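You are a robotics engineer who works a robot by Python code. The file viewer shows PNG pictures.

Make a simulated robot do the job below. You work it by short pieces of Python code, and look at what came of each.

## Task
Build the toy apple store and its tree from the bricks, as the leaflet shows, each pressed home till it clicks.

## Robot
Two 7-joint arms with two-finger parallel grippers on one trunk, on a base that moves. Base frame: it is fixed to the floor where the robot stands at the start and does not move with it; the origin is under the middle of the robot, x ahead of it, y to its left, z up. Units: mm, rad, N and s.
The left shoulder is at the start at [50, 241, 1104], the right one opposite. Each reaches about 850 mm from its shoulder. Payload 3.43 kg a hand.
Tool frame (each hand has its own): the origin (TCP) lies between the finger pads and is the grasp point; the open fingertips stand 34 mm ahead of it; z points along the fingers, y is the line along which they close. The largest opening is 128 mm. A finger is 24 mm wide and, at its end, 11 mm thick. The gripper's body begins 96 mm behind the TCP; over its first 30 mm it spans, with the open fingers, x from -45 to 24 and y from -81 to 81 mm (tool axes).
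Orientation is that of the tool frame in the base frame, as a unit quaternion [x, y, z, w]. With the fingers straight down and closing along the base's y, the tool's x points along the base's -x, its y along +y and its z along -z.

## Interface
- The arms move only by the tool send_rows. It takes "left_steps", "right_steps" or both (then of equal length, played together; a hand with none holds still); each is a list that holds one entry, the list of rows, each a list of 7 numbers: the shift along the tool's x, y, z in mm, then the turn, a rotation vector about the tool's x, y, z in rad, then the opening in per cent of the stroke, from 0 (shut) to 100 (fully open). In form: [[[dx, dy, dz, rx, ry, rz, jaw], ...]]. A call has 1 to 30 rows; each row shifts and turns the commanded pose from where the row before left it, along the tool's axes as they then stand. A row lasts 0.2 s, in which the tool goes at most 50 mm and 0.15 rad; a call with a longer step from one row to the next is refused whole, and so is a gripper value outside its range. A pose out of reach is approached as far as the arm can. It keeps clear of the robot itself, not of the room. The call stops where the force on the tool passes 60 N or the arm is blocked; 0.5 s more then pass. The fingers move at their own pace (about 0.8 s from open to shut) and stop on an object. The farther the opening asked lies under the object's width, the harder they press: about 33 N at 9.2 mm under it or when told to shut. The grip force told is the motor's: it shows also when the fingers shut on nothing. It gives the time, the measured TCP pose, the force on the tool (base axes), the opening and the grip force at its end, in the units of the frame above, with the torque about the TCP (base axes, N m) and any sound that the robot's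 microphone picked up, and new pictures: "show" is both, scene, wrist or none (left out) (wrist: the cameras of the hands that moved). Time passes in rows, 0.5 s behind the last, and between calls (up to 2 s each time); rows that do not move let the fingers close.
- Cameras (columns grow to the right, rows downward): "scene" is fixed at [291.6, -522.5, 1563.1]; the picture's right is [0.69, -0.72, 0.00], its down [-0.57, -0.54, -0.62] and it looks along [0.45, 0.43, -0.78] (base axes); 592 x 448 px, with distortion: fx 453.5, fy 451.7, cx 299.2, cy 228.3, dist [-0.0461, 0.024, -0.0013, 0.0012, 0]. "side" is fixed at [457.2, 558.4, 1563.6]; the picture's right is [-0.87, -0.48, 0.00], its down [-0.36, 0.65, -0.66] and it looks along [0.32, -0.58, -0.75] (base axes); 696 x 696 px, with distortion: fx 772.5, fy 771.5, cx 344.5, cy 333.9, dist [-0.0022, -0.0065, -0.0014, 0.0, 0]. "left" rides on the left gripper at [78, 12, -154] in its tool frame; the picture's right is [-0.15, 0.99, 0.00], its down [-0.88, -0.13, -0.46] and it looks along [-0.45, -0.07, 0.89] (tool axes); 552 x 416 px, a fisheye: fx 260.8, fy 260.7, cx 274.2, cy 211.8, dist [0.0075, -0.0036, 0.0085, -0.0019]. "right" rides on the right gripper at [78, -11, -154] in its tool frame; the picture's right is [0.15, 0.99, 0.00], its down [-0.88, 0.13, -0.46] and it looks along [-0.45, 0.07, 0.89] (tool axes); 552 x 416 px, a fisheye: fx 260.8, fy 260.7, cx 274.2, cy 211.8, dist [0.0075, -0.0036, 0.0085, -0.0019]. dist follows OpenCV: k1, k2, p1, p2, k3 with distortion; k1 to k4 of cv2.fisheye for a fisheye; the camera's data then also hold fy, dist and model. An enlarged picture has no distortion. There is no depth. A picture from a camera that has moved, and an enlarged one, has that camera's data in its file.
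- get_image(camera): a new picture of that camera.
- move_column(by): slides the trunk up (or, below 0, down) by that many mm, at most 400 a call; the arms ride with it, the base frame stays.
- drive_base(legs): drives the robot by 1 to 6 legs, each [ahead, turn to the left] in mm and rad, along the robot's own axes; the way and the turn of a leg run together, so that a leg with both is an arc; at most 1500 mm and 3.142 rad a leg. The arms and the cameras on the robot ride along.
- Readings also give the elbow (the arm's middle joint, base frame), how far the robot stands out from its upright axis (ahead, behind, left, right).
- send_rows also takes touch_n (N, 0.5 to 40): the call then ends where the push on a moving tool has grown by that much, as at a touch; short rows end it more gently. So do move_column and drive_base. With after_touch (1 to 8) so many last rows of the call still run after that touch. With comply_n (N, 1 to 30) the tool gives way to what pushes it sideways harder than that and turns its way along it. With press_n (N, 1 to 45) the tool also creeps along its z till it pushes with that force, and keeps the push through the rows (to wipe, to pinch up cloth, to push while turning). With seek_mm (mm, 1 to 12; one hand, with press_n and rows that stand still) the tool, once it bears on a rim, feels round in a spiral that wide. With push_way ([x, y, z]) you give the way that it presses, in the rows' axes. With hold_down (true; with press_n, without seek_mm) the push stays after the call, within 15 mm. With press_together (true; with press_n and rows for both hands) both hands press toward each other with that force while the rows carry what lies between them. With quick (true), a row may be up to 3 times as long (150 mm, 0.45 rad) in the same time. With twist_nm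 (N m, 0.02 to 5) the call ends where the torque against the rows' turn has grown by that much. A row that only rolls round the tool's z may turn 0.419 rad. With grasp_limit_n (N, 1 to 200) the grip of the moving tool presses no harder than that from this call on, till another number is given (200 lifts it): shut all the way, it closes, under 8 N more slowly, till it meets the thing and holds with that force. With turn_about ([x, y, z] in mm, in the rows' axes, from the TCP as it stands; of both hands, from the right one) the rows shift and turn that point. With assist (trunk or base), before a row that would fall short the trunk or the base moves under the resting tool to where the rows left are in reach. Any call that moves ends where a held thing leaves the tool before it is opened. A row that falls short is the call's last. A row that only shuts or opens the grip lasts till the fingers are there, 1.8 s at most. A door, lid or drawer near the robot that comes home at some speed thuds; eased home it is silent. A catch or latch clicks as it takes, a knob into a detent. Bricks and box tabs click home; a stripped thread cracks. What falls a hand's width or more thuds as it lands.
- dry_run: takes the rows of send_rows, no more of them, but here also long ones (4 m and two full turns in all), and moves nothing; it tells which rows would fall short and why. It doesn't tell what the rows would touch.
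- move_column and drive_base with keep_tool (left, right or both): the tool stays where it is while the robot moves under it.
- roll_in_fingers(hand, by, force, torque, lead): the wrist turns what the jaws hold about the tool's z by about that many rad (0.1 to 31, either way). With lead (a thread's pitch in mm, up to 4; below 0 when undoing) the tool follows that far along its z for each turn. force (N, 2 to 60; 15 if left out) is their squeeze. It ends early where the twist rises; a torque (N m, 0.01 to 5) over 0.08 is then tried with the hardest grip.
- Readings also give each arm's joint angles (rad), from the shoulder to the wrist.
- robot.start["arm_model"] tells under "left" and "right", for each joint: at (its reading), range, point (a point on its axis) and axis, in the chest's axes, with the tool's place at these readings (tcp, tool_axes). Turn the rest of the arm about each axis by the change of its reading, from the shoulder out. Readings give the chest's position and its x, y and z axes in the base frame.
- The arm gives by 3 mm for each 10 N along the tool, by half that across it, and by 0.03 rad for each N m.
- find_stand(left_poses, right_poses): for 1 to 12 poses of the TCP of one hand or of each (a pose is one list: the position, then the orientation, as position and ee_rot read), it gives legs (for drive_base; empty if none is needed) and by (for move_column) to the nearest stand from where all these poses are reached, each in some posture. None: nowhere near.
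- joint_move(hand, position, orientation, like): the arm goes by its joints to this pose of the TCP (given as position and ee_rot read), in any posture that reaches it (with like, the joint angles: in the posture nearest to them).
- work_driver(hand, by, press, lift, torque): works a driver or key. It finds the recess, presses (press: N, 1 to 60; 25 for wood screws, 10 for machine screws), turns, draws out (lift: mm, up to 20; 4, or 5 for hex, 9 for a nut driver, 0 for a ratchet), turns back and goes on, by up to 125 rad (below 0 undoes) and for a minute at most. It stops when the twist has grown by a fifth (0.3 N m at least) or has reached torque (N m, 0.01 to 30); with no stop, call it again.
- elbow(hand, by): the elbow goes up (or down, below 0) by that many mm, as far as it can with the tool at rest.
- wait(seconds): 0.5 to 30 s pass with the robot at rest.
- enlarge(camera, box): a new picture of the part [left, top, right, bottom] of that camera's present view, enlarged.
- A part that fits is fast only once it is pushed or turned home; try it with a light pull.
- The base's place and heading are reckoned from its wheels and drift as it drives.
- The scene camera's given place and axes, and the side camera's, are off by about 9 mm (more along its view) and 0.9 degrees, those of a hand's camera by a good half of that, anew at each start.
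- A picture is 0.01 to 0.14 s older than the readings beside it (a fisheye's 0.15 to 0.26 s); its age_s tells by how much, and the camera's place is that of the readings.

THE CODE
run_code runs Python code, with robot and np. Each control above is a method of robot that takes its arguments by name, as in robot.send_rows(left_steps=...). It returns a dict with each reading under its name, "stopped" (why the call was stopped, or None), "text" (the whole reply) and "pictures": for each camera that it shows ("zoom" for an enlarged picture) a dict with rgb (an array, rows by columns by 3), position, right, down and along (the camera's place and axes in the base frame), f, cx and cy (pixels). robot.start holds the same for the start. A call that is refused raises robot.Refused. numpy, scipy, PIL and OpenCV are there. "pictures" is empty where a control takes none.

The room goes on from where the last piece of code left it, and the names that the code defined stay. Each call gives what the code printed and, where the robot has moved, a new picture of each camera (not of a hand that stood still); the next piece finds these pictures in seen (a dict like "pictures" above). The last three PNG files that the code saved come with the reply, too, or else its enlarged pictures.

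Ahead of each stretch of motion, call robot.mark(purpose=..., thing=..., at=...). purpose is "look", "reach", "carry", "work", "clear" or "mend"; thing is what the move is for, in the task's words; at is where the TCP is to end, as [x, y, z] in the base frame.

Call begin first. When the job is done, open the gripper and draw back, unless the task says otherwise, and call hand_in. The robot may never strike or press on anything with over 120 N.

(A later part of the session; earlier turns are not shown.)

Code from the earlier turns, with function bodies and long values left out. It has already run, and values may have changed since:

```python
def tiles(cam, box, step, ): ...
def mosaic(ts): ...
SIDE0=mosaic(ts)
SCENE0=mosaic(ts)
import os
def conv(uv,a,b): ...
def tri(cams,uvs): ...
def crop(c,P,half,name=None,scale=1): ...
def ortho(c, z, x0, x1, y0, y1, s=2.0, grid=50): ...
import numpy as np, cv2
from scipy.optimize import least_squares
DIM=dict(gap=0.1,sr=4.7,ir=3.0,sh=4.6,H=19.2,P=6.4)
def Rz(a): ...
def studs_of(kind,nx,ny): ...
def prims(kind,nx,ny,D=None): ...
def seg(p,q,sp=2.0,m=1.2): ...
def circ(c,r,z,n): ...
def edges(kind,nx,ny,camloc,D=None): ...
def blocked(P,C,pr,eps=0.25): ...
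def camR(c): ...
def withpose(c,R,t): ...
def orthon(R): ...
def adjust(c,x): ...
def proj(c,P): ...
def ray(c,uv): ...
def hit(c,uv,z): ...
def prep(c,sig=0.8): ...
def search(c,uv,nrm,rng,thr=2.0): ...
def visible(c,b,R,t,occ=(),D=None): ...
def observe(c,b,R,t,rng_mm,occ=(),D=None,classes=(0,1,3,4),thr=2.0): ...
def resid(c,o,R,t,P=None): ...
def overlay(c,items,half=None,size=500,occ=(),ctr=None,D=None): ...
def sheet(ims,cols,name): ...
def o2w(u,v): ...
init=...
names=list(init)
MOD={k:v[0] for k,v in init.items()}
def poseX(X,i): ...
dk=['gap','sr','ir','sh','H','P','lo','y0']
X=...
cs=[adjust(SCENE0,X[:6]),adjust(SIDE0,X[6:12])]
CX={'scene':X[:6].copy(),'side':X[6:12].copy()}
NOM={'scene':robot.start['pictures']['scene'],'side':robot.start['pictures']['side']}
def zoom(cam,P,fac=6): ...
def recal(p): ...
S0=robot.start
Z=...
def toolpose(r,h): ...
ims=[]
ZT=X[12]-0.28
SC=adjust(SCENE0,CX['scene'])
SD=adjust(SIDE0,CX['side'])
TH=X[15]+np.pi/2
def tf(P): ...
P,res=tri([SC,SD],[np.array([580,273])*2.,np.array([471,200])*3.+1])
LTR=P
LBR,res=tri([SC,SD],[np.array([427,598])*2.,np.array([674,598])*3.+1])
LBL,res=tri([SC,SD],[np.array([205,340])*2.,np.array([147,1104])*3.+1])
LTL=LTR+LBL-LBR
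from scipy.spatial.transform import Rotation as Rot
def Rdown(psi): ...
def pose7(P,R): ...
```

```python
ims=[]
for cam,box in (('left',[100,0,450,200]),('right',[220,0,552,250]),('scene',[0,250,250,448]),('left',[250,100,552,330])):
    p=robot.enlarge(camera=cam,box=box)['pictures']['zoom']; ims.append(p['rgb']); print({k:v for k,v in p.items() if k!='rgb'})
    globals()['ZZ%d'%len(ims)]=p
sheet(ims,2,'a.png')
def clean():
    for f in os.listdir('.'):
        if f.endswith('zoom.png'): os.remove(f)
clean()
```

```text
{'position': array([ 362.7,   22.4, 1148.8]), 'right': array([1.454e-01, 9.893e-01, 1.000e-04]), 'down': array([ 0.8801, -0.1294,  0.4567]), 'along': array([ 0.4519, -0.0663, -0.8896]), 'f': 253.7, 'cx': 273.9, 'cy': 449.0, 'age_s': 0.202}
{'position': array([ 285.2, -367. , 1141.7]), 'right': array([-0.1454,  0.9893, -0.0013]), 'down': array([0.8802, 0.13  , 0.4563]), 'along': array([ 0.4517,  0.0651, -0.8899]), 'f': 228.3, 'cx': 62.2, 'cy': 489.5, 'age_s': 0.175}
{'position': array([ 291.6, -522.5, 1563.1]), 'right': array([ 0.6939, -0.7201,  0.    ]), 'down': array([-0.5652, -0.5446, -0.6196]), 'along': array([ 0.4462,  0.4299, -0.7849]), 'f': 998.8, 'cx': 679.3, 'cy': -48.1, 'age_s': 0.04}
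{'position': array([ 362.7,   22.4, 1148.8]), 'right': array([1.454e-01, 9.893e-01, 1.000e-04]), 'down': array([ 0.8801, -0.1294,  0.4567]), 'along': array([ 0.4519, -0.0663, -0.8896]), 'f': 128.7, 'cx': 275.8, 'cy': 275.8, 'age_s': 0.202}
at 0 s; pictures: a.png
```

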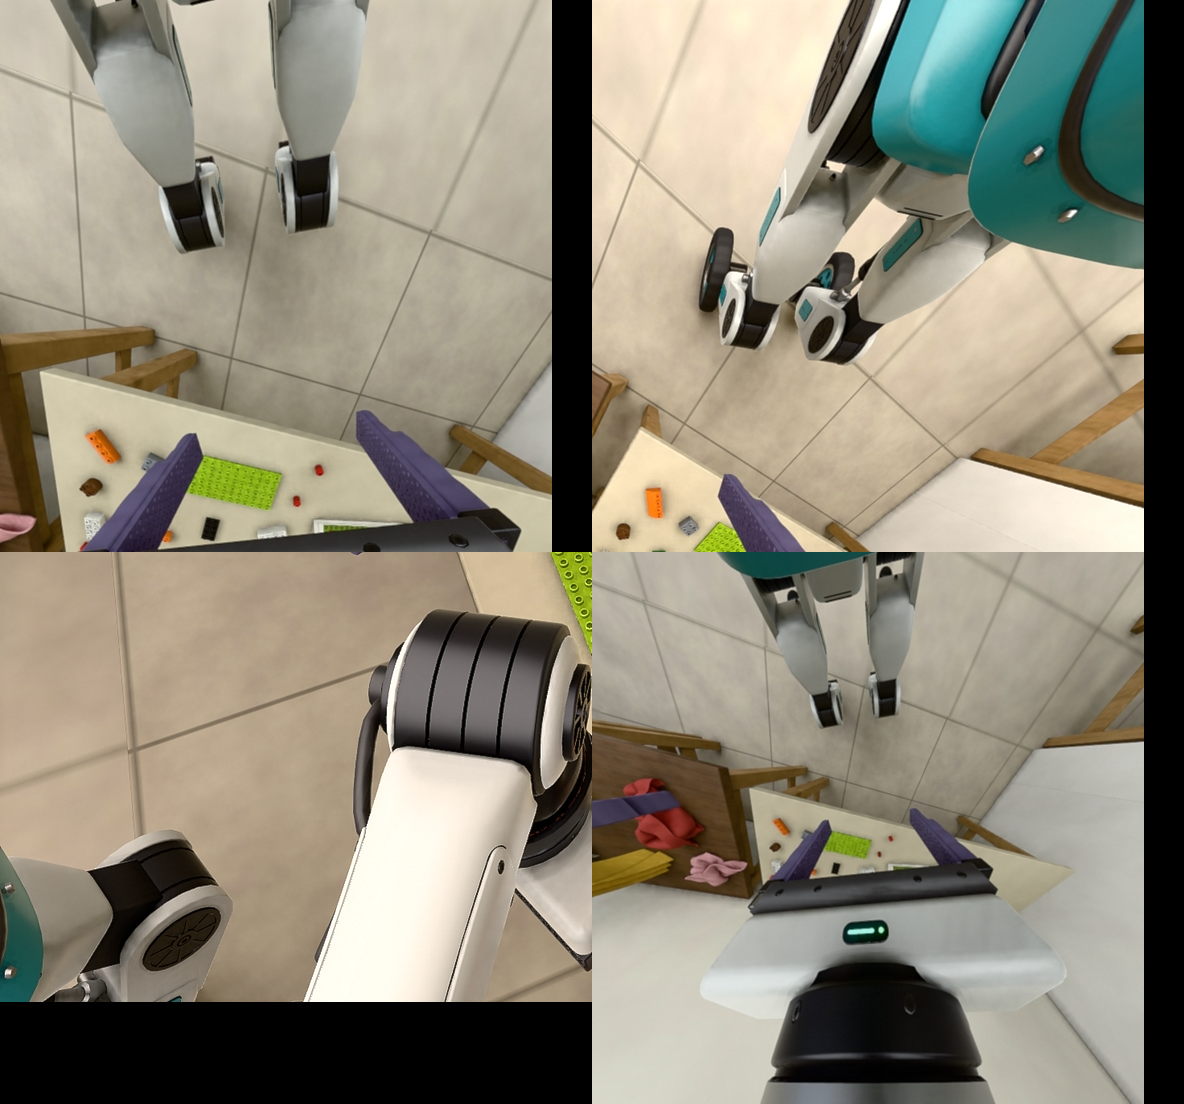

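```python
ims=[]
for cam,box in (('left',[100,0,450,260]),('right',[300,0,552,250]),('scene',[0,330,130,448]),('side',[480,380,696,696])):
    p=robot.enlarge(camera=cam,box=box)['pictures']['zoom']; ims.append(p['rgb']); print({k:v for k,v in p.items() if k in('f','cx','cy')})
    globals()['ZY%d'%len(ims)]=p
sheet(ims,2,'a.png'); clean()
# knees
for a,b in (((195,252),(738-592,347)),((310,232),(835-592,362)),((345,0),(0,0))):
    print(tri([ZZ1,ZZ2],[np.array(a,float),np.array(b,float)]))
print(tri([ZZ4,ZZ2],[np.array([838-592,597-552.]),np.array([922-592,212.])]))
c3=adjust(ZZ3,CX['scene'])
print('screws',tri([c3,ZZ2],[np.array([37,888-552.]),np.array([1069-592,215.])]),tri([c3,ZZ2],[np.array([37,971-552.]),np.array([1034-592,154.])]))
```

```text
{'f': 253.7, 'cx': 273.9, 'cy': 415.2}
{'f': 231.1, 'cx': 56.2, 'cy': 495.4}
{'f': 1658.9, 'cx': 1128.3, 'cy': -377.6}
{'f': 1690.3, 'cx': -105.6, 'cy': -101.2}
(array([ 190.71115031, -144.68909294,  387.01880442]), [np.float64(2.54958414081858), np.float64(2.5495841408186055)])
(array([192.14390156, 131.68576187, 402.14920873]), [np.float64(7.057170352236864), np.float64(7.057170352236827)])
(array([ 837.21201345, -172.5853113 , 1892.08583472]), [np.float64(7.157869427462144), np.float64(7.157869427461997)])
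(array([ 12.95038132,   3.74565114, 637.76941791]), [np.float64(2.33024938423658), np.float64(2.3302493842365153)])
screws (array([ 152.15450356, -101.12849558,  918.9161431 ]), [np.float64(2.447572743763172), np.float64(2.4475727437631227)]) (array([ 131.43637575, -148.13798018,  918.71022266]), [np.float64(1.9927609418510652), np.float64(1.9927609418511938)])
at 0 s; pictures: a.png
```

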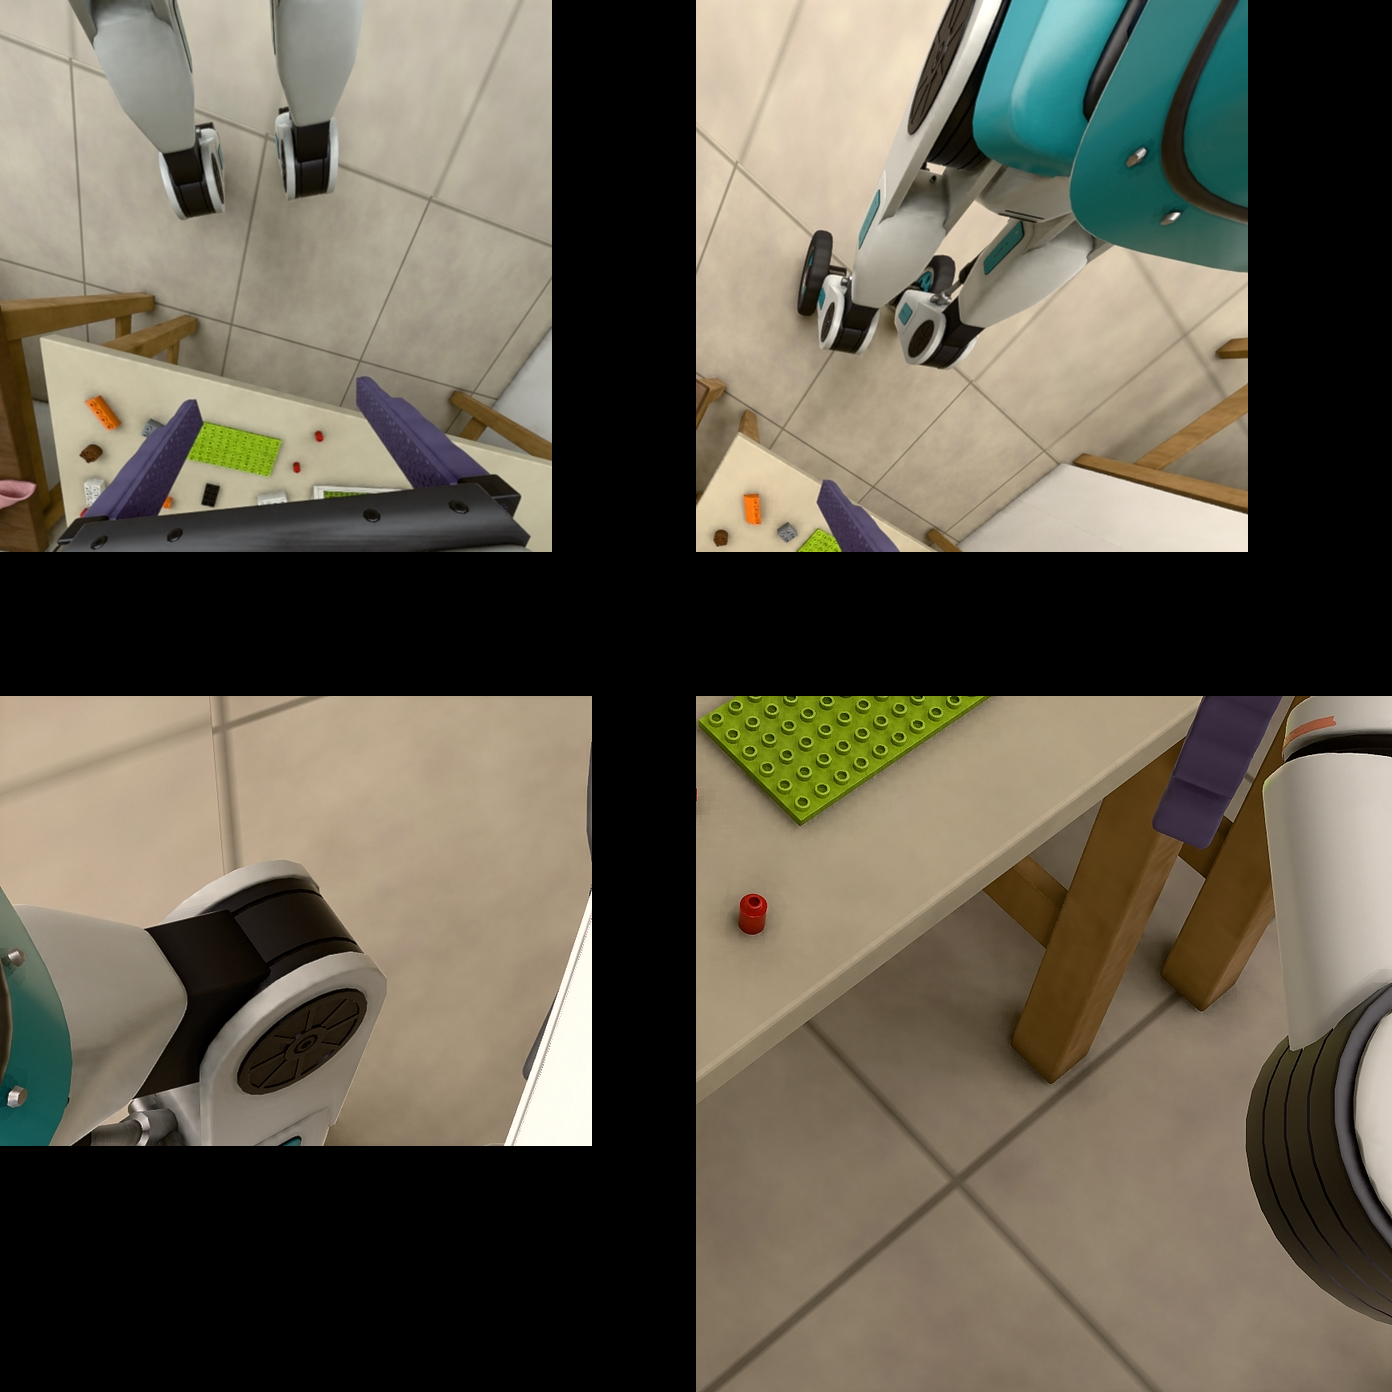

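```python
def grid_on(p,pts,name=None,sc=2):
    im=cv2.resize(p['rgb'],None,fx=sc,fy=sc,interpolation=cv2.INTER_CUBIC)
    for P,lab in pts:
        q=proj(p,P)*sc; cv2.circle(im,(int(q[0]),int(q[1])),3,(255,0,0),-1); cv2.putText(im,lab,(int(q[0])+4,int(q[1])),0,0.4,(255,255,0),1)
    return im
pts=[([x,y,710],f'{x},{y}') for x in (50,100,150,200) for y in (-150,-75,0,75,150)]
sheet([grid_on(ZY2,pts,sc=1.6),grid_on(ZZ4,pts,sc=1.6)],2,'a.png')
```

```text
at 0 s; pictures: a.png
```

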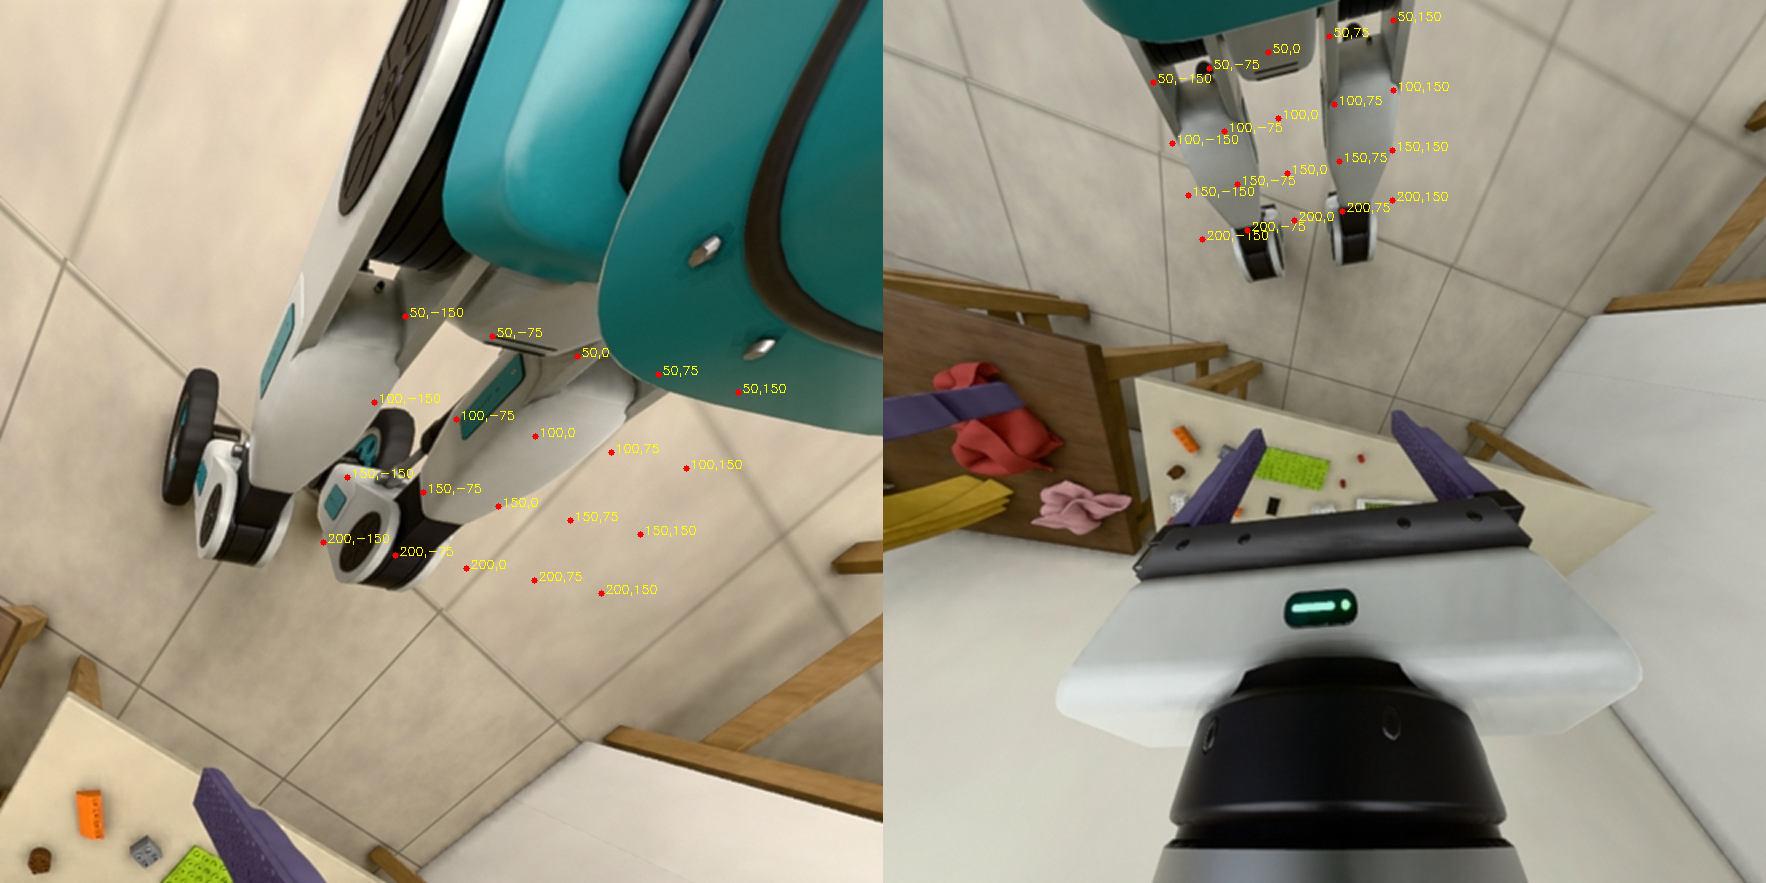

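```python
def rows_between(R0,t0,poses,jaw):
    rows=[]; R,t=R0,t0
    for k,(R1,t1) in enumerate(poses):
        j=jaw[k] if hasattr(jaw,'__len__') else jaw
        rows.append([*map(float,R.T@(np.array(t1)-t)),*map(float,Rot.from_matrix(R.T@R1).as_rotvec()),float(j)]); R,t=R1,np.array(t1,float)
    return rows
for h,ys in (('right',(-100,-30)),('left',(-100,-30))):
    R0,t0=toolpose(S0,h)
    for y in ys:
        for psi in (0,90,-90):
            if h=='left' and psi==90: continue
            Rr=Rdown(np.radians(psi))
            ps=[(Rr,[420,y,780])]+[(Rr,[x,y,780]) for x in range(400,200,-20)]
            if h=='right': ps=[(R0,[420,-250,800])]+ps
            kw={h+'_steps':[rows_between(R0,t0,ps,50)]}
            if h=='right':
                Rl,tl=toolpose(S0,'left'); kw['left_steps']=[rows_between(Rl,tl,[(Rl,[350,400,1000])]*len(ps),50)]
            r=robot.dry_run(**kw)
            print(h,y,psi,r['text'][:700],'\n')
```

```text
right -100 0 right hand would fall short: row 2, 3, 4, 5, 6, 7, 8, 9, 10, 11, 12 (row 2: joint 1, 2 at its end (1 is at the shoulder); short by 83.0 mm and 0.0 rad; no clear posture reaches the last pose from here; it does with the base -100.0 mm ahead and 0.0 to the left; it does with the tool turned by [-0.192, 0.192, 0.0] rad about the base axes; with assist the robot looks for a place from which the rows are in reach) 

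right -100 90 right hand would fall short: row 2, 3, 4, 5, 6, 7, 8, 9, 10, 11, 12 (row 2: joint 1, 2 at its end (1 is at the shoulder); short by 81.0 mm and 0.838 rad; another posture of the arm reaches the last pose; with assist the robot looks for a place from which the rows are in reach) 

right -100 -90 right hand would fall short: row 2, 3, 4, 5, 6, 7, 8, 9, 10, 11, 12 (row 2: joint 1, 2 at its end (1 is at the shoulder); short by 81.0 mm and 0.838 rad; another posture of the arm reaches the last pose; with assist the robot looks for a place from which the rows are in reach) 

right -30 0 right hand would fall short: row 2, 3, 4, 5, 6, 7, 8, 9, 10, 11, 12 (row 2: joint 1, 2 at its end (1 is at the shoulder); short by 150.0 mm and 0.0 rad; the last pose is in reach with the trunk moved by -50.0 mm; with assist the robot looks for a place from which the rows are in reach) 

right -30 90 right hand would fall short: row 2, 3, 4, 5, 6, 7, 8, 9, 10, 11, 12 (row 2: joint 1, 2 at its end (1 is at the shoulder); short by 149.0 mm and 1.047 rad; another posture of the arm reaches the last pose; with assist the robot looks for a place from which the rows are in reach) 

right -30 -90 right hand would fall short: row 2, 3, 4, 5, 6, 7, 8, 9, 10, 11, 12 (row 2: joint 1, 2 at its end (1 is at the shoulder); short by 149.0 mm and 1.047 rad; another posture of the arm reaches the last pose; with assist the robot looks for a place from which the rows are in reach) 

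left -100 0 left hand would fall short: row 11 (row 11: the arm would meet the robot's body; short by 18.0 mm and 0.0 rad; the last pose is in reach with the trunk moved by -50.0 mm; with assist the robot looks for a place from which the rows are in reach) 

left -100 -90 left hand would fall short: row 1, 2, 3, 4, 5 (row 1: joint 7 at its end (1 is at the shoulder); short by 43.0 mm and 0.279 rad; another posture of the arm reaches the last pose; with assist the robot looks for a place from which the rows are in reach) 

left -30 0 left hand would fall short: row 11 (row 11: the arm would meet the robot's body; short by 18.0 mm and 0.0 rad; the last pose is in reach with the trunk moved by -50.0 mm; with assist the robot looks for a place from which the rows are in reach) 

left -30 -90 left hand would fall short: row 1, 2, 3, 4 (row 1: joint 7 at its end (1 is at the shoulder); short by 39.0 mm and 0.279 rad; another posture of the arm reaches the last pose; with assist the robot looks for a place from which the rows are in reach)
at 0 s; pictures: scene, side
```

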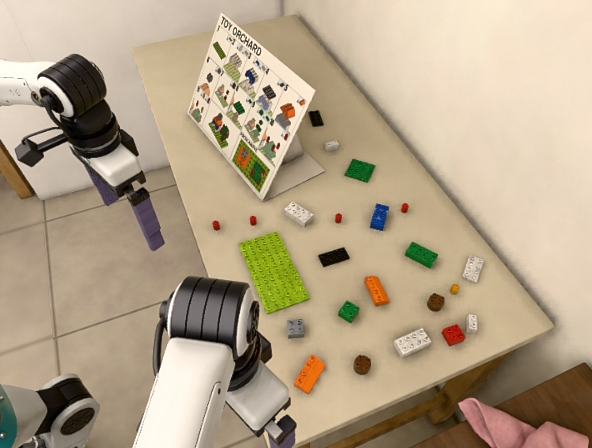

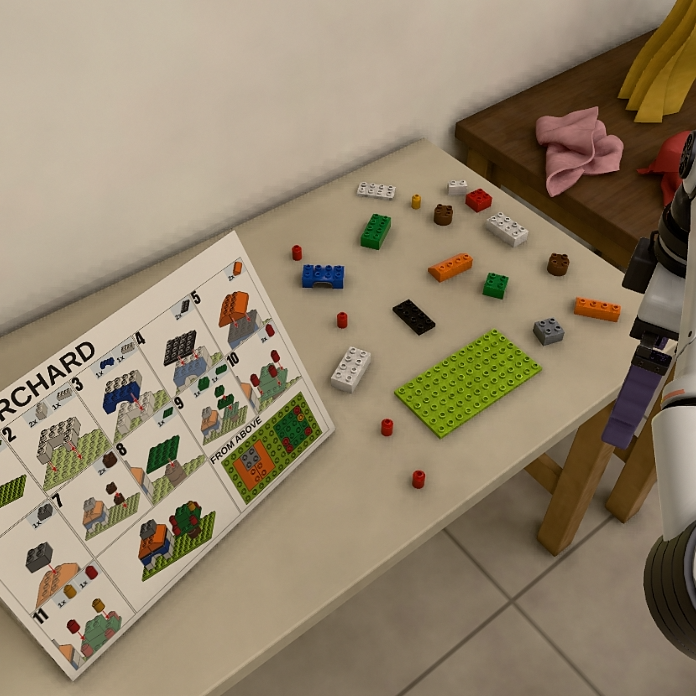

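```python
AM=S0['arm_model']
def rod(a,t):
    K=np.array([[0,-a[2],a[1]],[a[2],0,-a[0]],[-a[1],a[0],0]]); return np.eye(3)+np.sin(t)*K+(1-np.cos(t))*K@K
ARM={}
for h in AM:
    m=AM[h]; ax=np.array(m['axis']); ax/=np.linalg.norm(ax,axis=1,keepdims=True)
    ARM[h]=dict(at=np.array(m['at']),lo=np.array(m['range'])[:,0],hi=np.array(m['range'])[:,1],p=np.array(m['point']),ax=ax,tcp=np.array(m['tcp']),R=orthon(np.array(m['tool_axes']).T))
def fk(h,q):
    m=ARM[h]; R=np.eye(3); t=np.zeros(3); P=[];A=[]
    for i in range(7):
        p=R@m['p'][i]+t; a=R@m['ax'][i]; P.append(p);A.append(a)
        Q=rod(a,q[i]-m['at'][i]); R=Q@R; t=Q@(t-p)+p
    return R@m['R'],R@m['tcp']+t,np.array(P),np.array(A)
def ik(h,R,t,q0,n=60,mar=0.03,pull=None):
    m=ARM[h]; q=np.array(q0,float)
    for it in range(n):
        Rc,tc,P,A=fk(h,q)
        e=np.r_[(t-tc)/300,Rot.from_matrix(R@Rc.T).as_rotvec()]
        if np.abs(e).max()<1e-4 and (pull is None or it>15): break
        J=np.vstack([np.cross(A,tc-P).T/300,A.T]); Jf=J.copy()
        for _ in range(2):
            dq=Jf.T@np.linalg.solve(Jf@Jf.T+1e-4*np.eye(6),e)
            if pull is not None and it<n-15: dq+=(np.eye(7)-np.linalg.pinv(J)@J)@(pull-q)*0.3
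            sat=((q<=m['lo']+mar+1e-9)&(dq<0))|((q>=m['hi']-mar-1e-9)&(dq>0))
            if not sat.any(): break
            Jf[:,sat]=0
        dq*=min(1,0.3/np.abs(dq).max()); q=np.clip(q+dq,m['lo']+mar,m['hi']-mar)
    Rc,tc,P,A=fk(h,q)
    return q,np.linalg.norm(t-tc)+300*np.linalg.norm(Rot.from_matrix(R@Rc.T).as_rotvec()),P
rng_=np.random.default_rng(0)
for h in ('left','right'):
    for tgt in ([300,-60 if h=='left' else -60,790-1104],[600,200 if h=='left' else -200,760-1104]):
        sols=[]
        for k in range(60):
            q,e,P=ik(h,Rdown(0),np.array(tgt,float),rng_.uniform(ARM[h]['lo'],ARM[h]['hi']))
            if e<0.5: sols.append((P[3][2],q,P[3]))
        sols.sort(key=lambda a:a[0]); print(h,tgt,len(sols))
        for s_ in sols[::max(1,len(sols)//8)]: print('   ',s_[1].round(2),s_[2].round(0))
```

```text
left [300, -60, -314] 16
    [ 0.98  0.02 -1.33  1.85  1.03 -1.91  1.67] [ 310.  226. -169.]
    [ 0.99  0.02 -1.34  1.85 -2.1   1.9  -1.47] [ 312.  227. -166.]
    [ 1.14  0.04 -1.46  1.85  1.17 -1.76  1.75] [ 333.  235. -128.]
    [ 1.2   0.05 -1.51  1.85  1.22 -1.71  1.77] [ 340.  236. -112.]
    [ 1.25  0.05 -1.56  1.85 -1.88  1.66 -1.36] [345. 237. -97.]
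    [ 1.64 -0.01 -1.88  1.85 -1.59  1.26 -1.29] [360. 220.  15.]
    [ 1.91 -0.12 -2.09  1.85  1.78 -0.96  1.82] [342. 185.  91.]
    [ 2.13 -0.27 -2.25  1.85  2.07 -0.7   1.69] [307. 142. 144.]
left [600, 200, -344] 34
    [ 0.92 -0.14  0.13  0.94 -0.19 -1.85 -0.02] [ 306.  199. -171.]
    [ 0.98  0.17 -0.54  0.94  0.54 -1.79  0.32] [ 315.  283. -156.]
    [ 1.03  0.24 -0.72  0.94  0.73 -1.74  0.39] [ 319.  302. -143.]
    [ 1.24  0.37 -1.26  0.94  1.21 -1.54  0.53] [332. 335. -91.]
    [ 1.47  0.38 -1.77  0.94 -1.51  1.32 -2.58] [343. 338. -35.]
    [ 1.6   0.33 -2.1   0.94 -1.22  1.18 -2.61] [349. 326.  -0.]
    [ 1.75 -0.36  2.53  0.94 -2.33 -1.02 -0.27] [343. 143.  36.]
    [ 1.75 -0.36  2.54  0.94  0.8   1.02  2.87] [343. 144.  37.]
    [ 1.75  0.2  -2.52  0.94 -0.79  1.02 -2.73] [354. 292.  38.]
right [300, -60, -314] 17
    [ 0.86  0.38 -1.19  2.18 -2.1   1.98 -1.59] [ 278. -339. -187.]
    [ 0.87  0.39 -1.2   2.18 -2.09  1.96 -1.58] [ 280. -341. -183.]
    [ 0.93  0.41 -1.25  2.18 -2.05  1.91 -1.55] [ 288. -346. -170.]
    [ 1.13  0.45 -1.44  2.18  1.21 -1.73  1.67] [ 312. -358. -120.]
    [ 1.34  0.45 -1.64  2.18 -1.84  1.55 -1.41] [ 330. -359.  -66.]
    [ 1.77  0.34 -2.04  2.18  1.5  -1.14  1.81] [ 344. -329.   50.]
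    [ 1.94  0.24 -2.2   2.18  1.59 -0.94  1.81] [ 339. -300.   98.]
    [ 2.12  0.09 -2.36  2.18  1.73 -0.7   1.78] [ 322. -256.  149.]
    [ 2.23 -0.03 -2.45  2.18  1.86 -0.54  1.72] [ 305. -220.  177.]
right [600, -200, -344] 32
    [ 0.96  0.12 -0.43  0.94  0.43 -1.82  0.27] [ 313. -271. -163.]
    [ 0.97 -0.31  0.49  0.94  2.56  1.78  2.96] [ 306. -156. -154.]
    [ 0.99 -0.35  0.58  0.94  2.47  1.75  2.92] [ 307. -146. -147.]
    [ 1.07  0.28 -0.83  0.94  0.83 -1.7   0.43] [ 322. -311. -133.]
    [ 1.23  0.37 -1.25  0.94  1.2  -1.54  0.53] [ 332. -335.  -92.]
    [ 1.53  0.36 -1.92  0.94  1.76 -1.26  0.55] [ 346. -334.  -19.]
    [ 1.75 -0.37  2.51  0.94  0.83  1.03  2.86] [ 342. -141.   35.]
    [ 1.75 -0.36  2.53  0.94  0.81  1.02  2.87] [ 343. -144.   37.]
at 0 s; pictures: none, as the robot has not moved
```

```python
import re
R0,t0=toolpose(S0,'left')
for y in (0,100,180):
  for z in (770,840,900):
    out=[]
    for psi in (0,90,175):
        Rr=Rdown(np.radians(psi)); xs=list(range(330,150,-10))
        ps=[(Rr,[380,y,z])]+[(Rr,[x,y,z]) for x in xs]
        r=robot.dry_run(left_steps=[rows_between(R0,t0,ps,50)])
        m=re.search(r'\(row (\d+): ([^;]*);',r['text'])
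        out.append((psi,xs[int(m.group(1))-2]+10 if m else 'ok',m.group(2)[-22:] if m else ''))
    print(y,z,out)
TP={k:(Rz(TH).T@np.r_[X[13+3*i:15+3*i],0])[:2] for i,k in enumerate(names)}
res=[]
for hd in range(-10,26,5):
  for u0 in range(300,400,10):
    for v0 in range(150,380,10):
        Rh=Rz(np.radians(hd))[:2,:2]; loc=lambda p:Rh.T@(np.array(p)-[u0,v0])
        dR=max(np.linalg.norm(loc(TP[k])-[50,-241]) for k in ['w12a','arch','br1','g24','r4','yel'])
        dL=max(np.linalg.norm(loc(TP[k])-[50,241]) for k in ['w12b','bk2','g44'])
        xm=min(loc(p)[0] for p in [(612,228),(612,180),(604,132),(604,84)])
        if max(dR,dL)<592: res.append((round(xm),hd,u0,v0,round(dR),round(dL),loc((628,156)).round(0),loc(TP['r1']).round(0),loc(TP['r2']).round(0)))
res.sort(key=lambda a:-a[0])
for r_ in res[:15]: print(r_)
```

```text
0 770 [(0, 240, " meet the robot's body"), (90, 220, " meet the robot's body"), (175, 190, " meet the robot's body")]
0 840 [(0, 240, " meet the robot's body"), (90, 220, " meet the robot's body"), (175, 190, " meet the robot's body")]
0 900 [(0, 250, " meet the robot's body"), (90, 220, " meet the robot's body"), (175, 200, " meet the robot's body")]
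100 770 [(0, 240, " meet the robot's body"), (90, 220, " meet the robot's body"), (175, 200, '(1 is at the shoulder)')]
100 840 [(0, 240, " meet the robot's body"), (90, 230, '(1 is at the shoulder)'), (175, 230, '(1 is at the shoulder)')]
100 900 [(0, 250, " meet the robot's body"), (90, 230, '(1 is at the shoulder)'), (175, 230, '(1 is at the shoulder)')]
180 770 [(0, 250, '(1 is at the shoulder)'), (90, 250, '(1 is at the shoulder)'), (175, 250, '(1 is at the shoulder)')]
180 840 [(0, 270, '(1 is at the shoulder)'), (90, 270, '(1 is at the shoulder)'), (175, 270, '(1 is at the shoulder)')]
180 900 [(0, 270, '(1 is at the shoulder)'), (90, 270, '(1 is at the shoulder)'), (175, 270, '(1 is at the shoulder)')]
(244, 0, 360, 300, 591, 566, array([ 268., -144.]), array([188.,  18.]), array([273.,  -0.]))
(244, 0, 360, 310, 589, 570, array([ 268., -154.]), array([188.,   8.]), array([273., -10.]))
(244, 0, 360, 320, 586, 573, array([ 268., -164.]), array([188.,  -2.]), array([273., -20.]))
(244, 0, 360, 330, 585, 577, array([ 268., -174.]), array([188., -12.]), array([273., -30.]))
(244, 0, 360, 340, 584, 580, array([ 268., -184.]), array([188., -22.]), array([273., -40.]))
(244, 0, 360, 350, 588, 584, array([ 268., -194.]), array([188., -32.]), array([273., -50.]))
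(243, -5, 380, 360, 592, 549, array([ 265., -182.]), array([171., -27.]), array([257., -38.]))
(242, -5, 380, 350, 588, 545, array([ 264., -172.]), array([170., -17.]), array([256., -28.]))
(241, -5, 380, 340, 584, 541, array([ 263., -162.]), array([170.,  -7.]), array([255., -18.]))
(240, -5, 380, 330, 586, 537, array([ 262., -152.]), array([169.,   3.]), array([255.,  -8.]))
(239, -5, 380, 320, 588, 533, array([ 261., -142.]), array([168.,  13.]), array([254.,   2.]))
(238, -5, 380, 310, 591, 529, array([ 260., -132.]), array([167.,  23.]), array([253.,  12.]))
(238, 5, 350, 260, 590, 586, array([ 268., -128.]), array([203.,  41.]), array([285.,  15.]))
(237, 5, 350, 270, 587, 588, array([ 267., -138.]), array([202.,  31.]), array([284.,   5.]))
(236, 5, 350, 280, 584, 591, array([ 266., -148.]), array([201.,  21.]), array([284.,  -5.]))
at 0 s; pictures: scene, side
```

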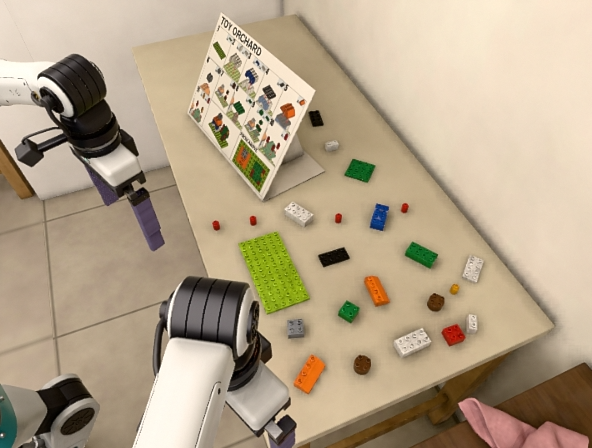

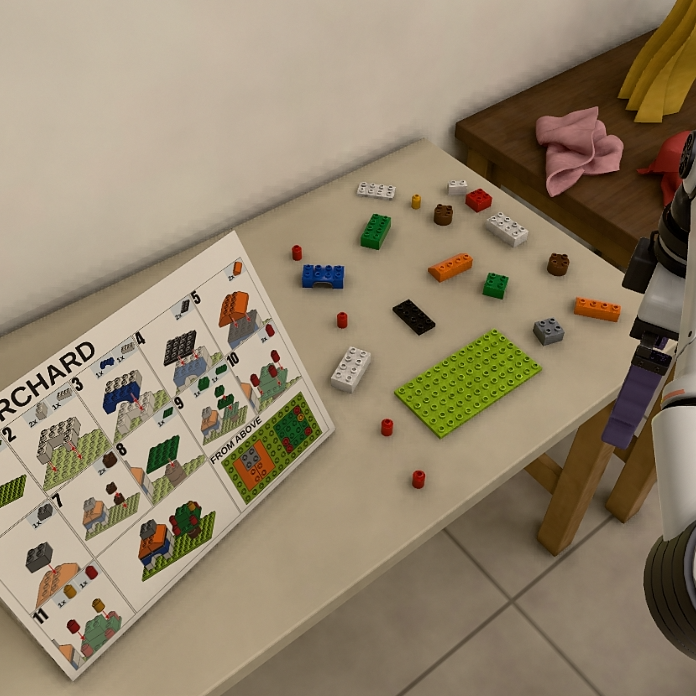

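```python
def box_on(im,c,R,t,lo,hi,col=(0,255,255),s=1):
    C=np.array([[x,y,z] for x in (lo[0],hi[0]) for y in (lo[1],hi[1]) for z in (lo[2],hi[2])],float)
    uv=proj(c,C@R.T+t)*s
    for i in range(8):
        for j in range(i):
            if bin(i^j).count('1')==1: cv2.line(im,tuple(uv[i].astype(int)),tuple(uv[j].astype(int)),col,1,cv2.LINE_AA)
R,t=toolpose(S0,'left')
G1=zoom('scene',t+[-20,0,130],2.2); G2=zoom('side',t+[-20,0,130],2.0)
ims=[]
for c,s in ((G1,1.6),(G2,1.2)):
    im=cv2.resize(c['rgb'],None,fx=s,fy=s,interpolation=cv2.INTER_CUBIC)
    box_on(im,c,R,t,(-45,-64,-150),(24,64,-96),s=s)
    box_on(im,c,R,t,(60,-10,-195),(105,35,-140),(255,255,0),s=s)
    box_on(im,c,R,t,(-45,-45,-280),(45,45,-190),(255,0,255),s=s)
    box_on(im,c,R,t,(-12,64,-75),(12,81,34),(0,255,0),s=s);box_on(im,c,R,t,(-12,-81,-75),(12,-64,34),(0,255,0),s=s)
    ims.append(im)
sheet(ims,2,'a.png'); clean()
```

```text
at 0 s; pictures: a.png
```

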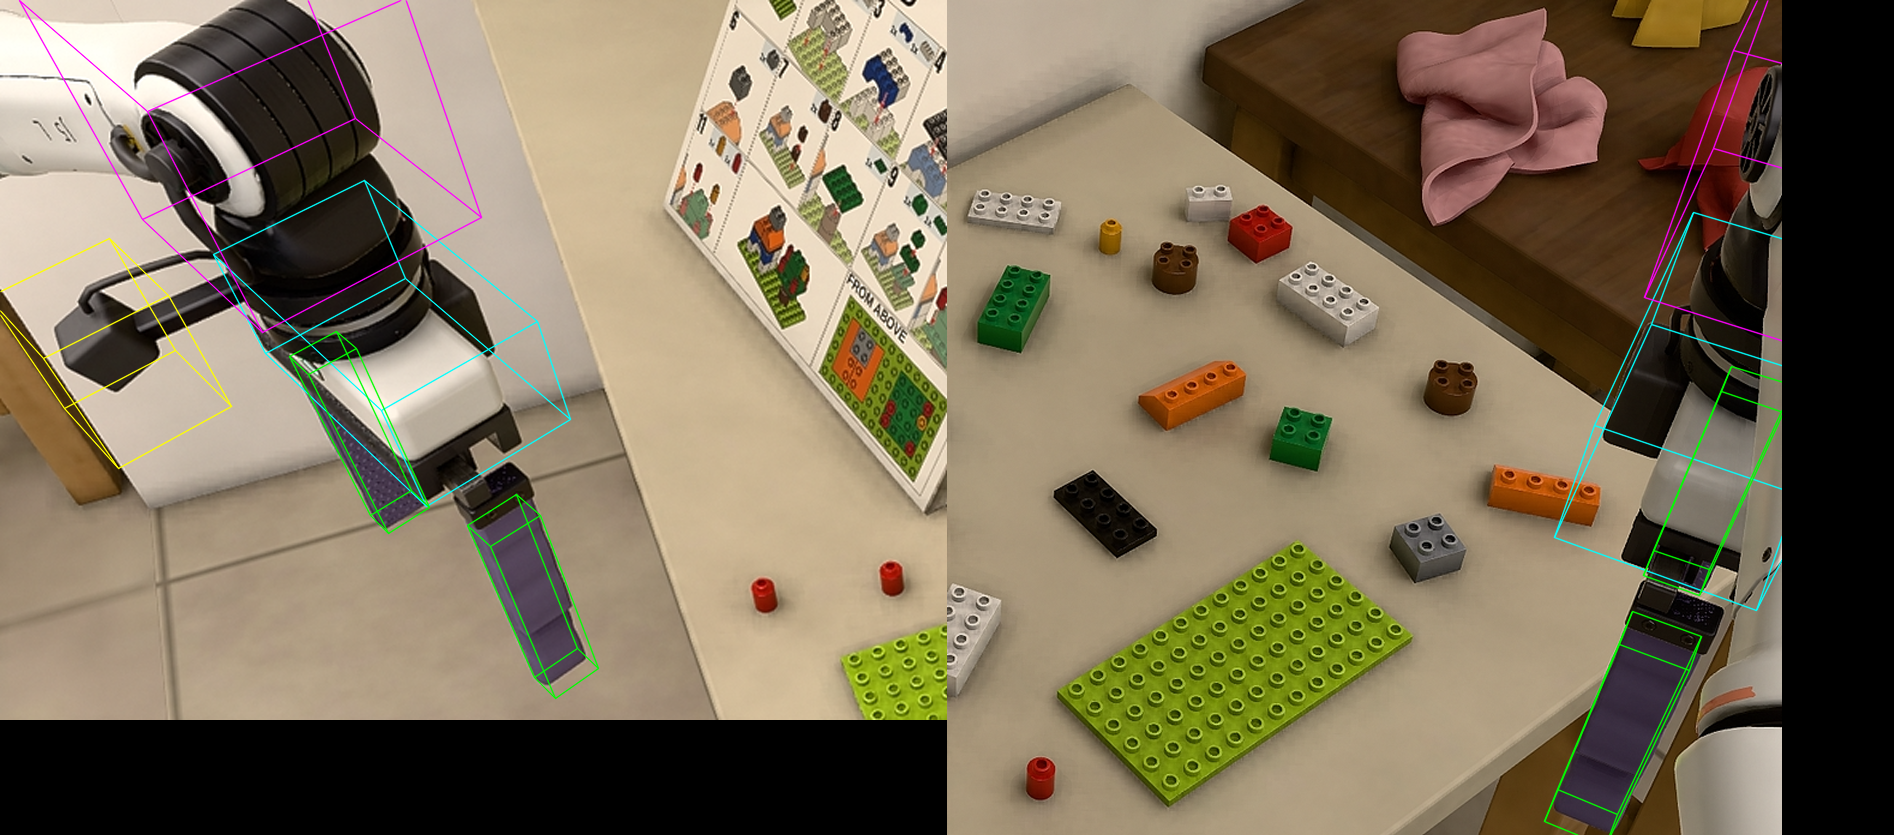

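```python
lib2=r'''
def boxprim(lo,hi):
    return [('poly',np.array([[1,0,0],[-1,0,0],[0,1,0],[0,-1,0],[0,0,1],[0,0,-1.]]),np.array([hi[0],-lo[0],hi[1],-lo[1],hi[2],-lo[2]],float))]
def hand_occ(R,t,w,m=1.5):
    o=[]
    for s in (1,-1):
        for (th,z0,z1,xw) in ((11,10,34,12),(17,-96,10,14)):
            ys=sorted([s*(w/2-m*0.5),s*(w/2+th+m)]); o.append((boxprim((-xw-m,ys[0],z0),(xw+m,ys[1],z1+m)),R,t))
    o.append((boxprim((-45,-60,-150),(26,60,-94)),R,t))
    return o
def near_occ(bricks,k,rad=75):
    t=bricks[k][2]; return [(prims(*b),R,tt) for kk,(b,R,tt) in bricks.items() if kk!=k and tt[2]>t[2]-25 and b[1]<12 and np.linalg.norm((tt-t)[:2])<rad+(60 if bricks[k][0][1]==12 else 0)]
def inview(c,t,m=30):
    if (t-c['position'])@c['along']<50: return False
    u,v=proj(c,t); H,W=c['rgb'].shape[:2]; m=m*c['f']/np.linalg.norm(t-c['position'])
    return -m<u<W+m and -m<v<H+m
def coarse_shift(c,bricks,occ,rng_px,stp=1):
    g=cv2.GaussianBlur(prep(c),(0,0),max(0.8,stp*0.7)); gx=cv2.Sobel(g,cv2.CV_32F,1,0)/8; gy=cv2.Sobel(g,cv2.CV_32F,0,1)/8
    U=[];N=[]
    for k,(b,R,t) in bricks.items():
        if not inview(c,t): continue
        v,cl=visible(c,b,R,t,occ); P,T,K=edges(*b,cl); i=np.where(v&np.isin(K,(0,1,2,6)if b[1]==12 else (0,1,2,4,6)))[0]
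        Pw=P[i]@R.T+t; uv=proj(c,Pw); tg=proj(c,Pw+0.1*T[i]@R.T)-uv; tg/=np.linalg.norm(tg,axis=1,keepdims=True)+1e-12
        U.append(uv);N.append(np.stack([-tg[:,1],tg[:,0]],-1))
    U=np.vstack(U);N=np.vstack(N); H,W=g.shape[:2]
    ok=(U[:,0]>0)&(U[:,0]<W)&(U[:,1]>0)&(U[:,1]<H); U=U[ok];N=N[ok]
    if len(U)>700: i=np.linspace(0,len(U)-1,700).astype(int); U=U[i];N=N[i]
    ds=np.arange(-rng_px,rng_px+1,stp); S=np.zeros((len(ds),len(ds)))
    for a,dy in enumerate(ds):
        y=np.clip(np.round(U[:,1]+dy).astype(int),0,H-1)[None]; x=np.clip(np.round(U[None,:,0]+ds[:,None]).astype(int),0,W-1)
        S[a]=np.sqrt(np.linalg.norm(gx[y,x]*N[None,:,0:1]+gy[y,x]*N[None,:,1:2],axis=-1)).mean(1)
    a,b=np.unravel_index(S.argmax(),S.shape); return np.array([ds[b],ds[a]],float),S.max()/S.mean()
def fit_cam(pics,bricks,occ=(),rngs=(2.5,1.5,1.0,0.6),coarse=0,prior=(10,0.03),classes=(0,1,3,4,6),verbose=True):
    """common pose of pictures taken from one camera pose; bricks: name->(model,R,t)"""
    base=pics[0]; x=np.zeros(6)
    for p in pics: prep(p)
    if coarse:
        mm=np.median([np.linalg.norm(t-base['position']) for _,_,t in bricks.values() if inview(base,t)])/base['f']
        stp=max(1,int(0.5/mm)); d,q=coarse_shift(base,bricks,occ,int(coarse/mm),stp)
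        c0=np.array(base['rgb'].shape[1::-1])/2; a,b=ray(base,c0),ray(base,c0+d); x[3:]=np.cross(b,a)
        if verbose: print('coarse',(d*mm).round(1),round(q,2))
    for rng in rngs:
        cs=[adjust(p,x) for p in pics]; O=[]
        for ci,c in enumerate(cs):
            for k,(b,R,t) in bricks.items():
                if not inview(c,t,30 if b[1]<12 else 100): continue
                o=observe(c,b,R,t,rng,list(occ)+near_occ(bricks,k),classes=classes)
                if o is not None and len(o['idx'])>5: o['W']=o['P']@R.T+t; o['k']=k; O.append((ci,o))
        def fun(x):
            cs=[adjust(p,x) for p in pics]
            return np.concatenate([((proj(cs[ci],o['W'])-o['uv'])*o['n']).sum(1)*o['mmpx']/(0.15*rng) for ci,o in O]+[x[:3]/prior[0],x[3:]/prior[1]])
        s=least_squares(fun,x,loss='cauchy',x_scale=[1,1,1,.003,.003,.003]); x=s.x
    e=np.abs(s.fun[:-6])*0.15*rng
    if verbose: print('fit_cam n',len(e),'med %.3f'%np.median(e),'inl %.2f'%(e<0.2).mean(),'dx',x[:3].round(2),x[3:].round(4))
    c=adjust(base,x); return camR(c),c['position'],O
'''
open('lib2.py','w').write(lib2); exec(lib2)
DIM={k:float(v) for k,v in DIM.items()}
BR={k:(MOD[k],*poseX(X,i)) for i,k in enumerate(names)}
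MOUNT0={}
for h in ('left','right'):
    R,t=toolpose(S0,h); p=S0['pictures'][h]; MOUNT0[h]=(R.T@orthon(camR(p)),R.T@(p['position']-t)); print(h,MOUNT0[h][1],MOUNT0[h][0].round(3))
def wzoom(h,c,P,fac):
    u,v=proj(c,P); w=552/fac
    l=float(np.clip(u-w/2,0,552-w)); t=float(np.clip(v-w/2,0,416-w))
    return dict(robot.enlarge(camera=h,box=[l,t,l+w,t+w])['pictures']['zoom'])
PL=[wzoom('left',S0['pictures']['left'],BR[k][2],f) for k,f in (('base',3),('or2',5),('base',6),('r2',5))]
PR=[wzoom('right',S0['pictures']['right'],BR[k][2],f) for k,f in (('grey',3),('br2',5),('base',5))]
MOUNT={}; ims=[]
for h,PP in (('left',PL),('right',PR)):
    R,t=toolpose(S0,h); occ=hand_occ(R,t,128,4)
    Rc,tc,O=fit_cam(PP,BR,occ,coarse=14)
    MOUNT[h]=(R.T@Rc,R.T@(tc-t)); print(h,MOUNT[h][1].round(2),np.degrees(Rot.from_matrix(MOUNT0[h][0].T@MOUNT[h][0]).as_rotvec()).round(2),[p['f'] for p in PP])
    c=withpose(PP[0],Rc,tc); ims.append(overlay(c,[v for v in BR.values() if inview(c,v[2])],half=170,size=800,occ=occ,ctr=BR['base' if h=='left' else 'grey'][2]))
sheet(ims,2,'a.png'); clean()
```

```text
left [  78.3   11.8 -154.3] [[-0.145 -0.88  -0.452]
 [ 0.989 -0.129 -0.066]
 [-0.    -0.457  0.89 ]]
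right [  79.07684182  -11.65817684 -153.3       ] [[ 0.147 -0.88  -0.452]
 [ 0.989  0.132  0.066]
 [ 0.001 -0.456  0.89 ]]
coarse [-2.  2.] 1.81
fit_cam n 4621 med 0.134 inl 0.63 dx [-7.61 -2.25  4.67] [ 0.0028 -0.0033  0.0075]
left [  85.91    9.55 -158.97] [-0.17  0.36 -0.3 ] [664.9, 840.0, 1457.5, 1199.0]
coarse [-7.1  0. ] 1.81
fit_cam n 2422 med 0.196 inl 0.50 dx [-4.32  4.52  1.08] [ 0.005  -0.0033 -0.0069]
right [  83.41   -7.14 -154.38] [-0.23  0.04  0.47] [664.0, 1199.0, 1011.1]
at 0 s; pictures: a.png
```

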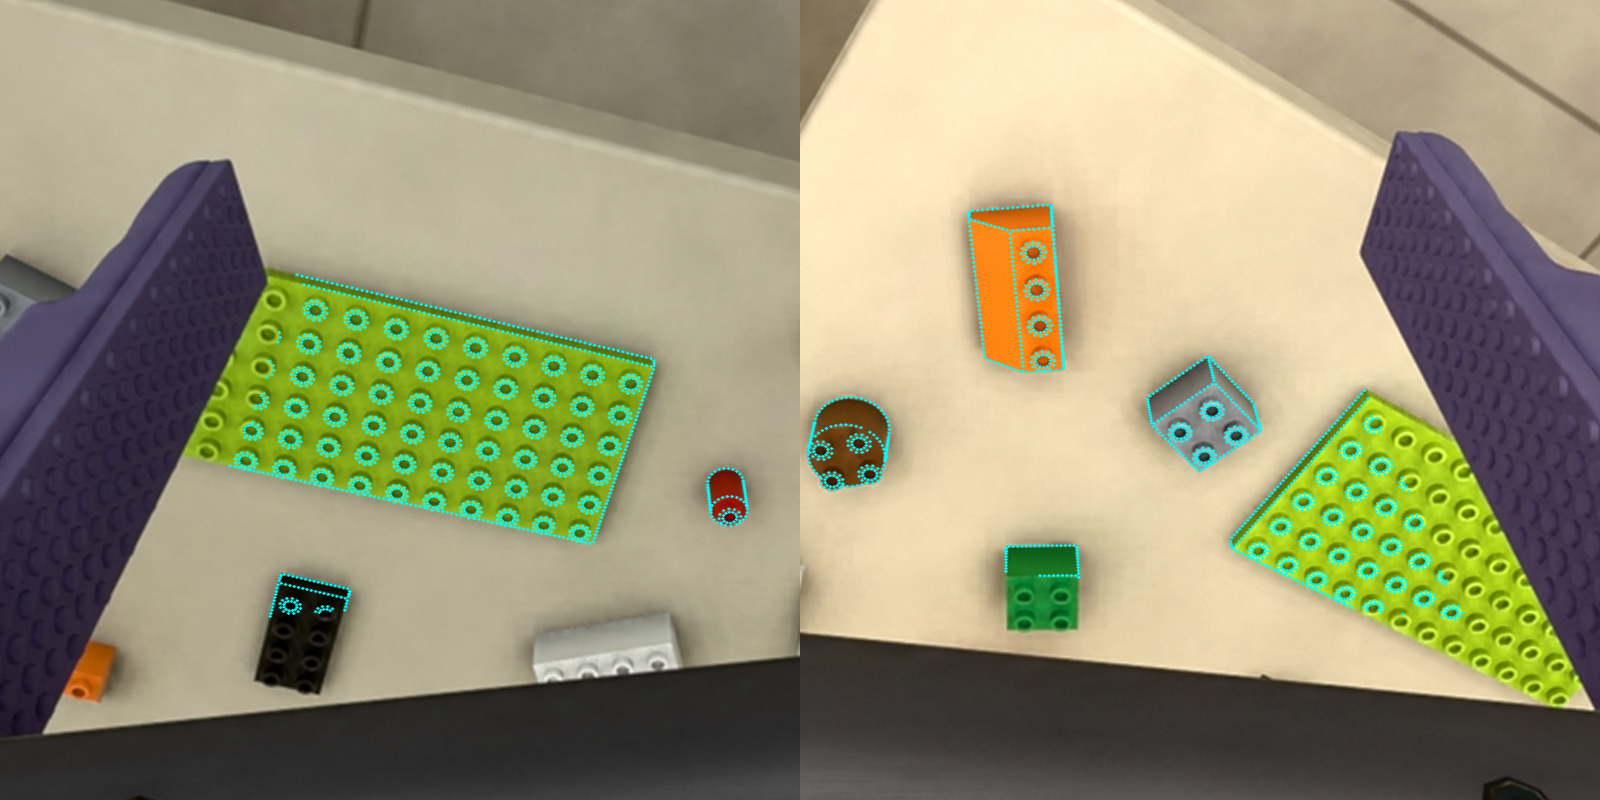

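```python
ims=[];FT={}
for h in ('left','right'):
    R,t=toolpose(S0,h)
    for sg in (-1,1):
        p=wzoom(h,S0['pictures'][h],R@[0,sg*64,25]+t,5.5); FT[h,sg]=p
        c=withpose(p,R@MOUNT[h][0],R@MOUNT[h][1]+t)
        im=cv2.resize(p['rgb'],None,fx=1.3,fy=1.3,interpolation=cv2.INTER_CUBIC)
        ys=sorted([sg*64,sg*75]); box_on(im,c,R,t,(-12,ys[0],4),(12,ys[1],34),s=1.3); ims.append(im)
sheet(ims,2,'a.png'); clean()
```

```text
at 0 s; pictures: a.png
```

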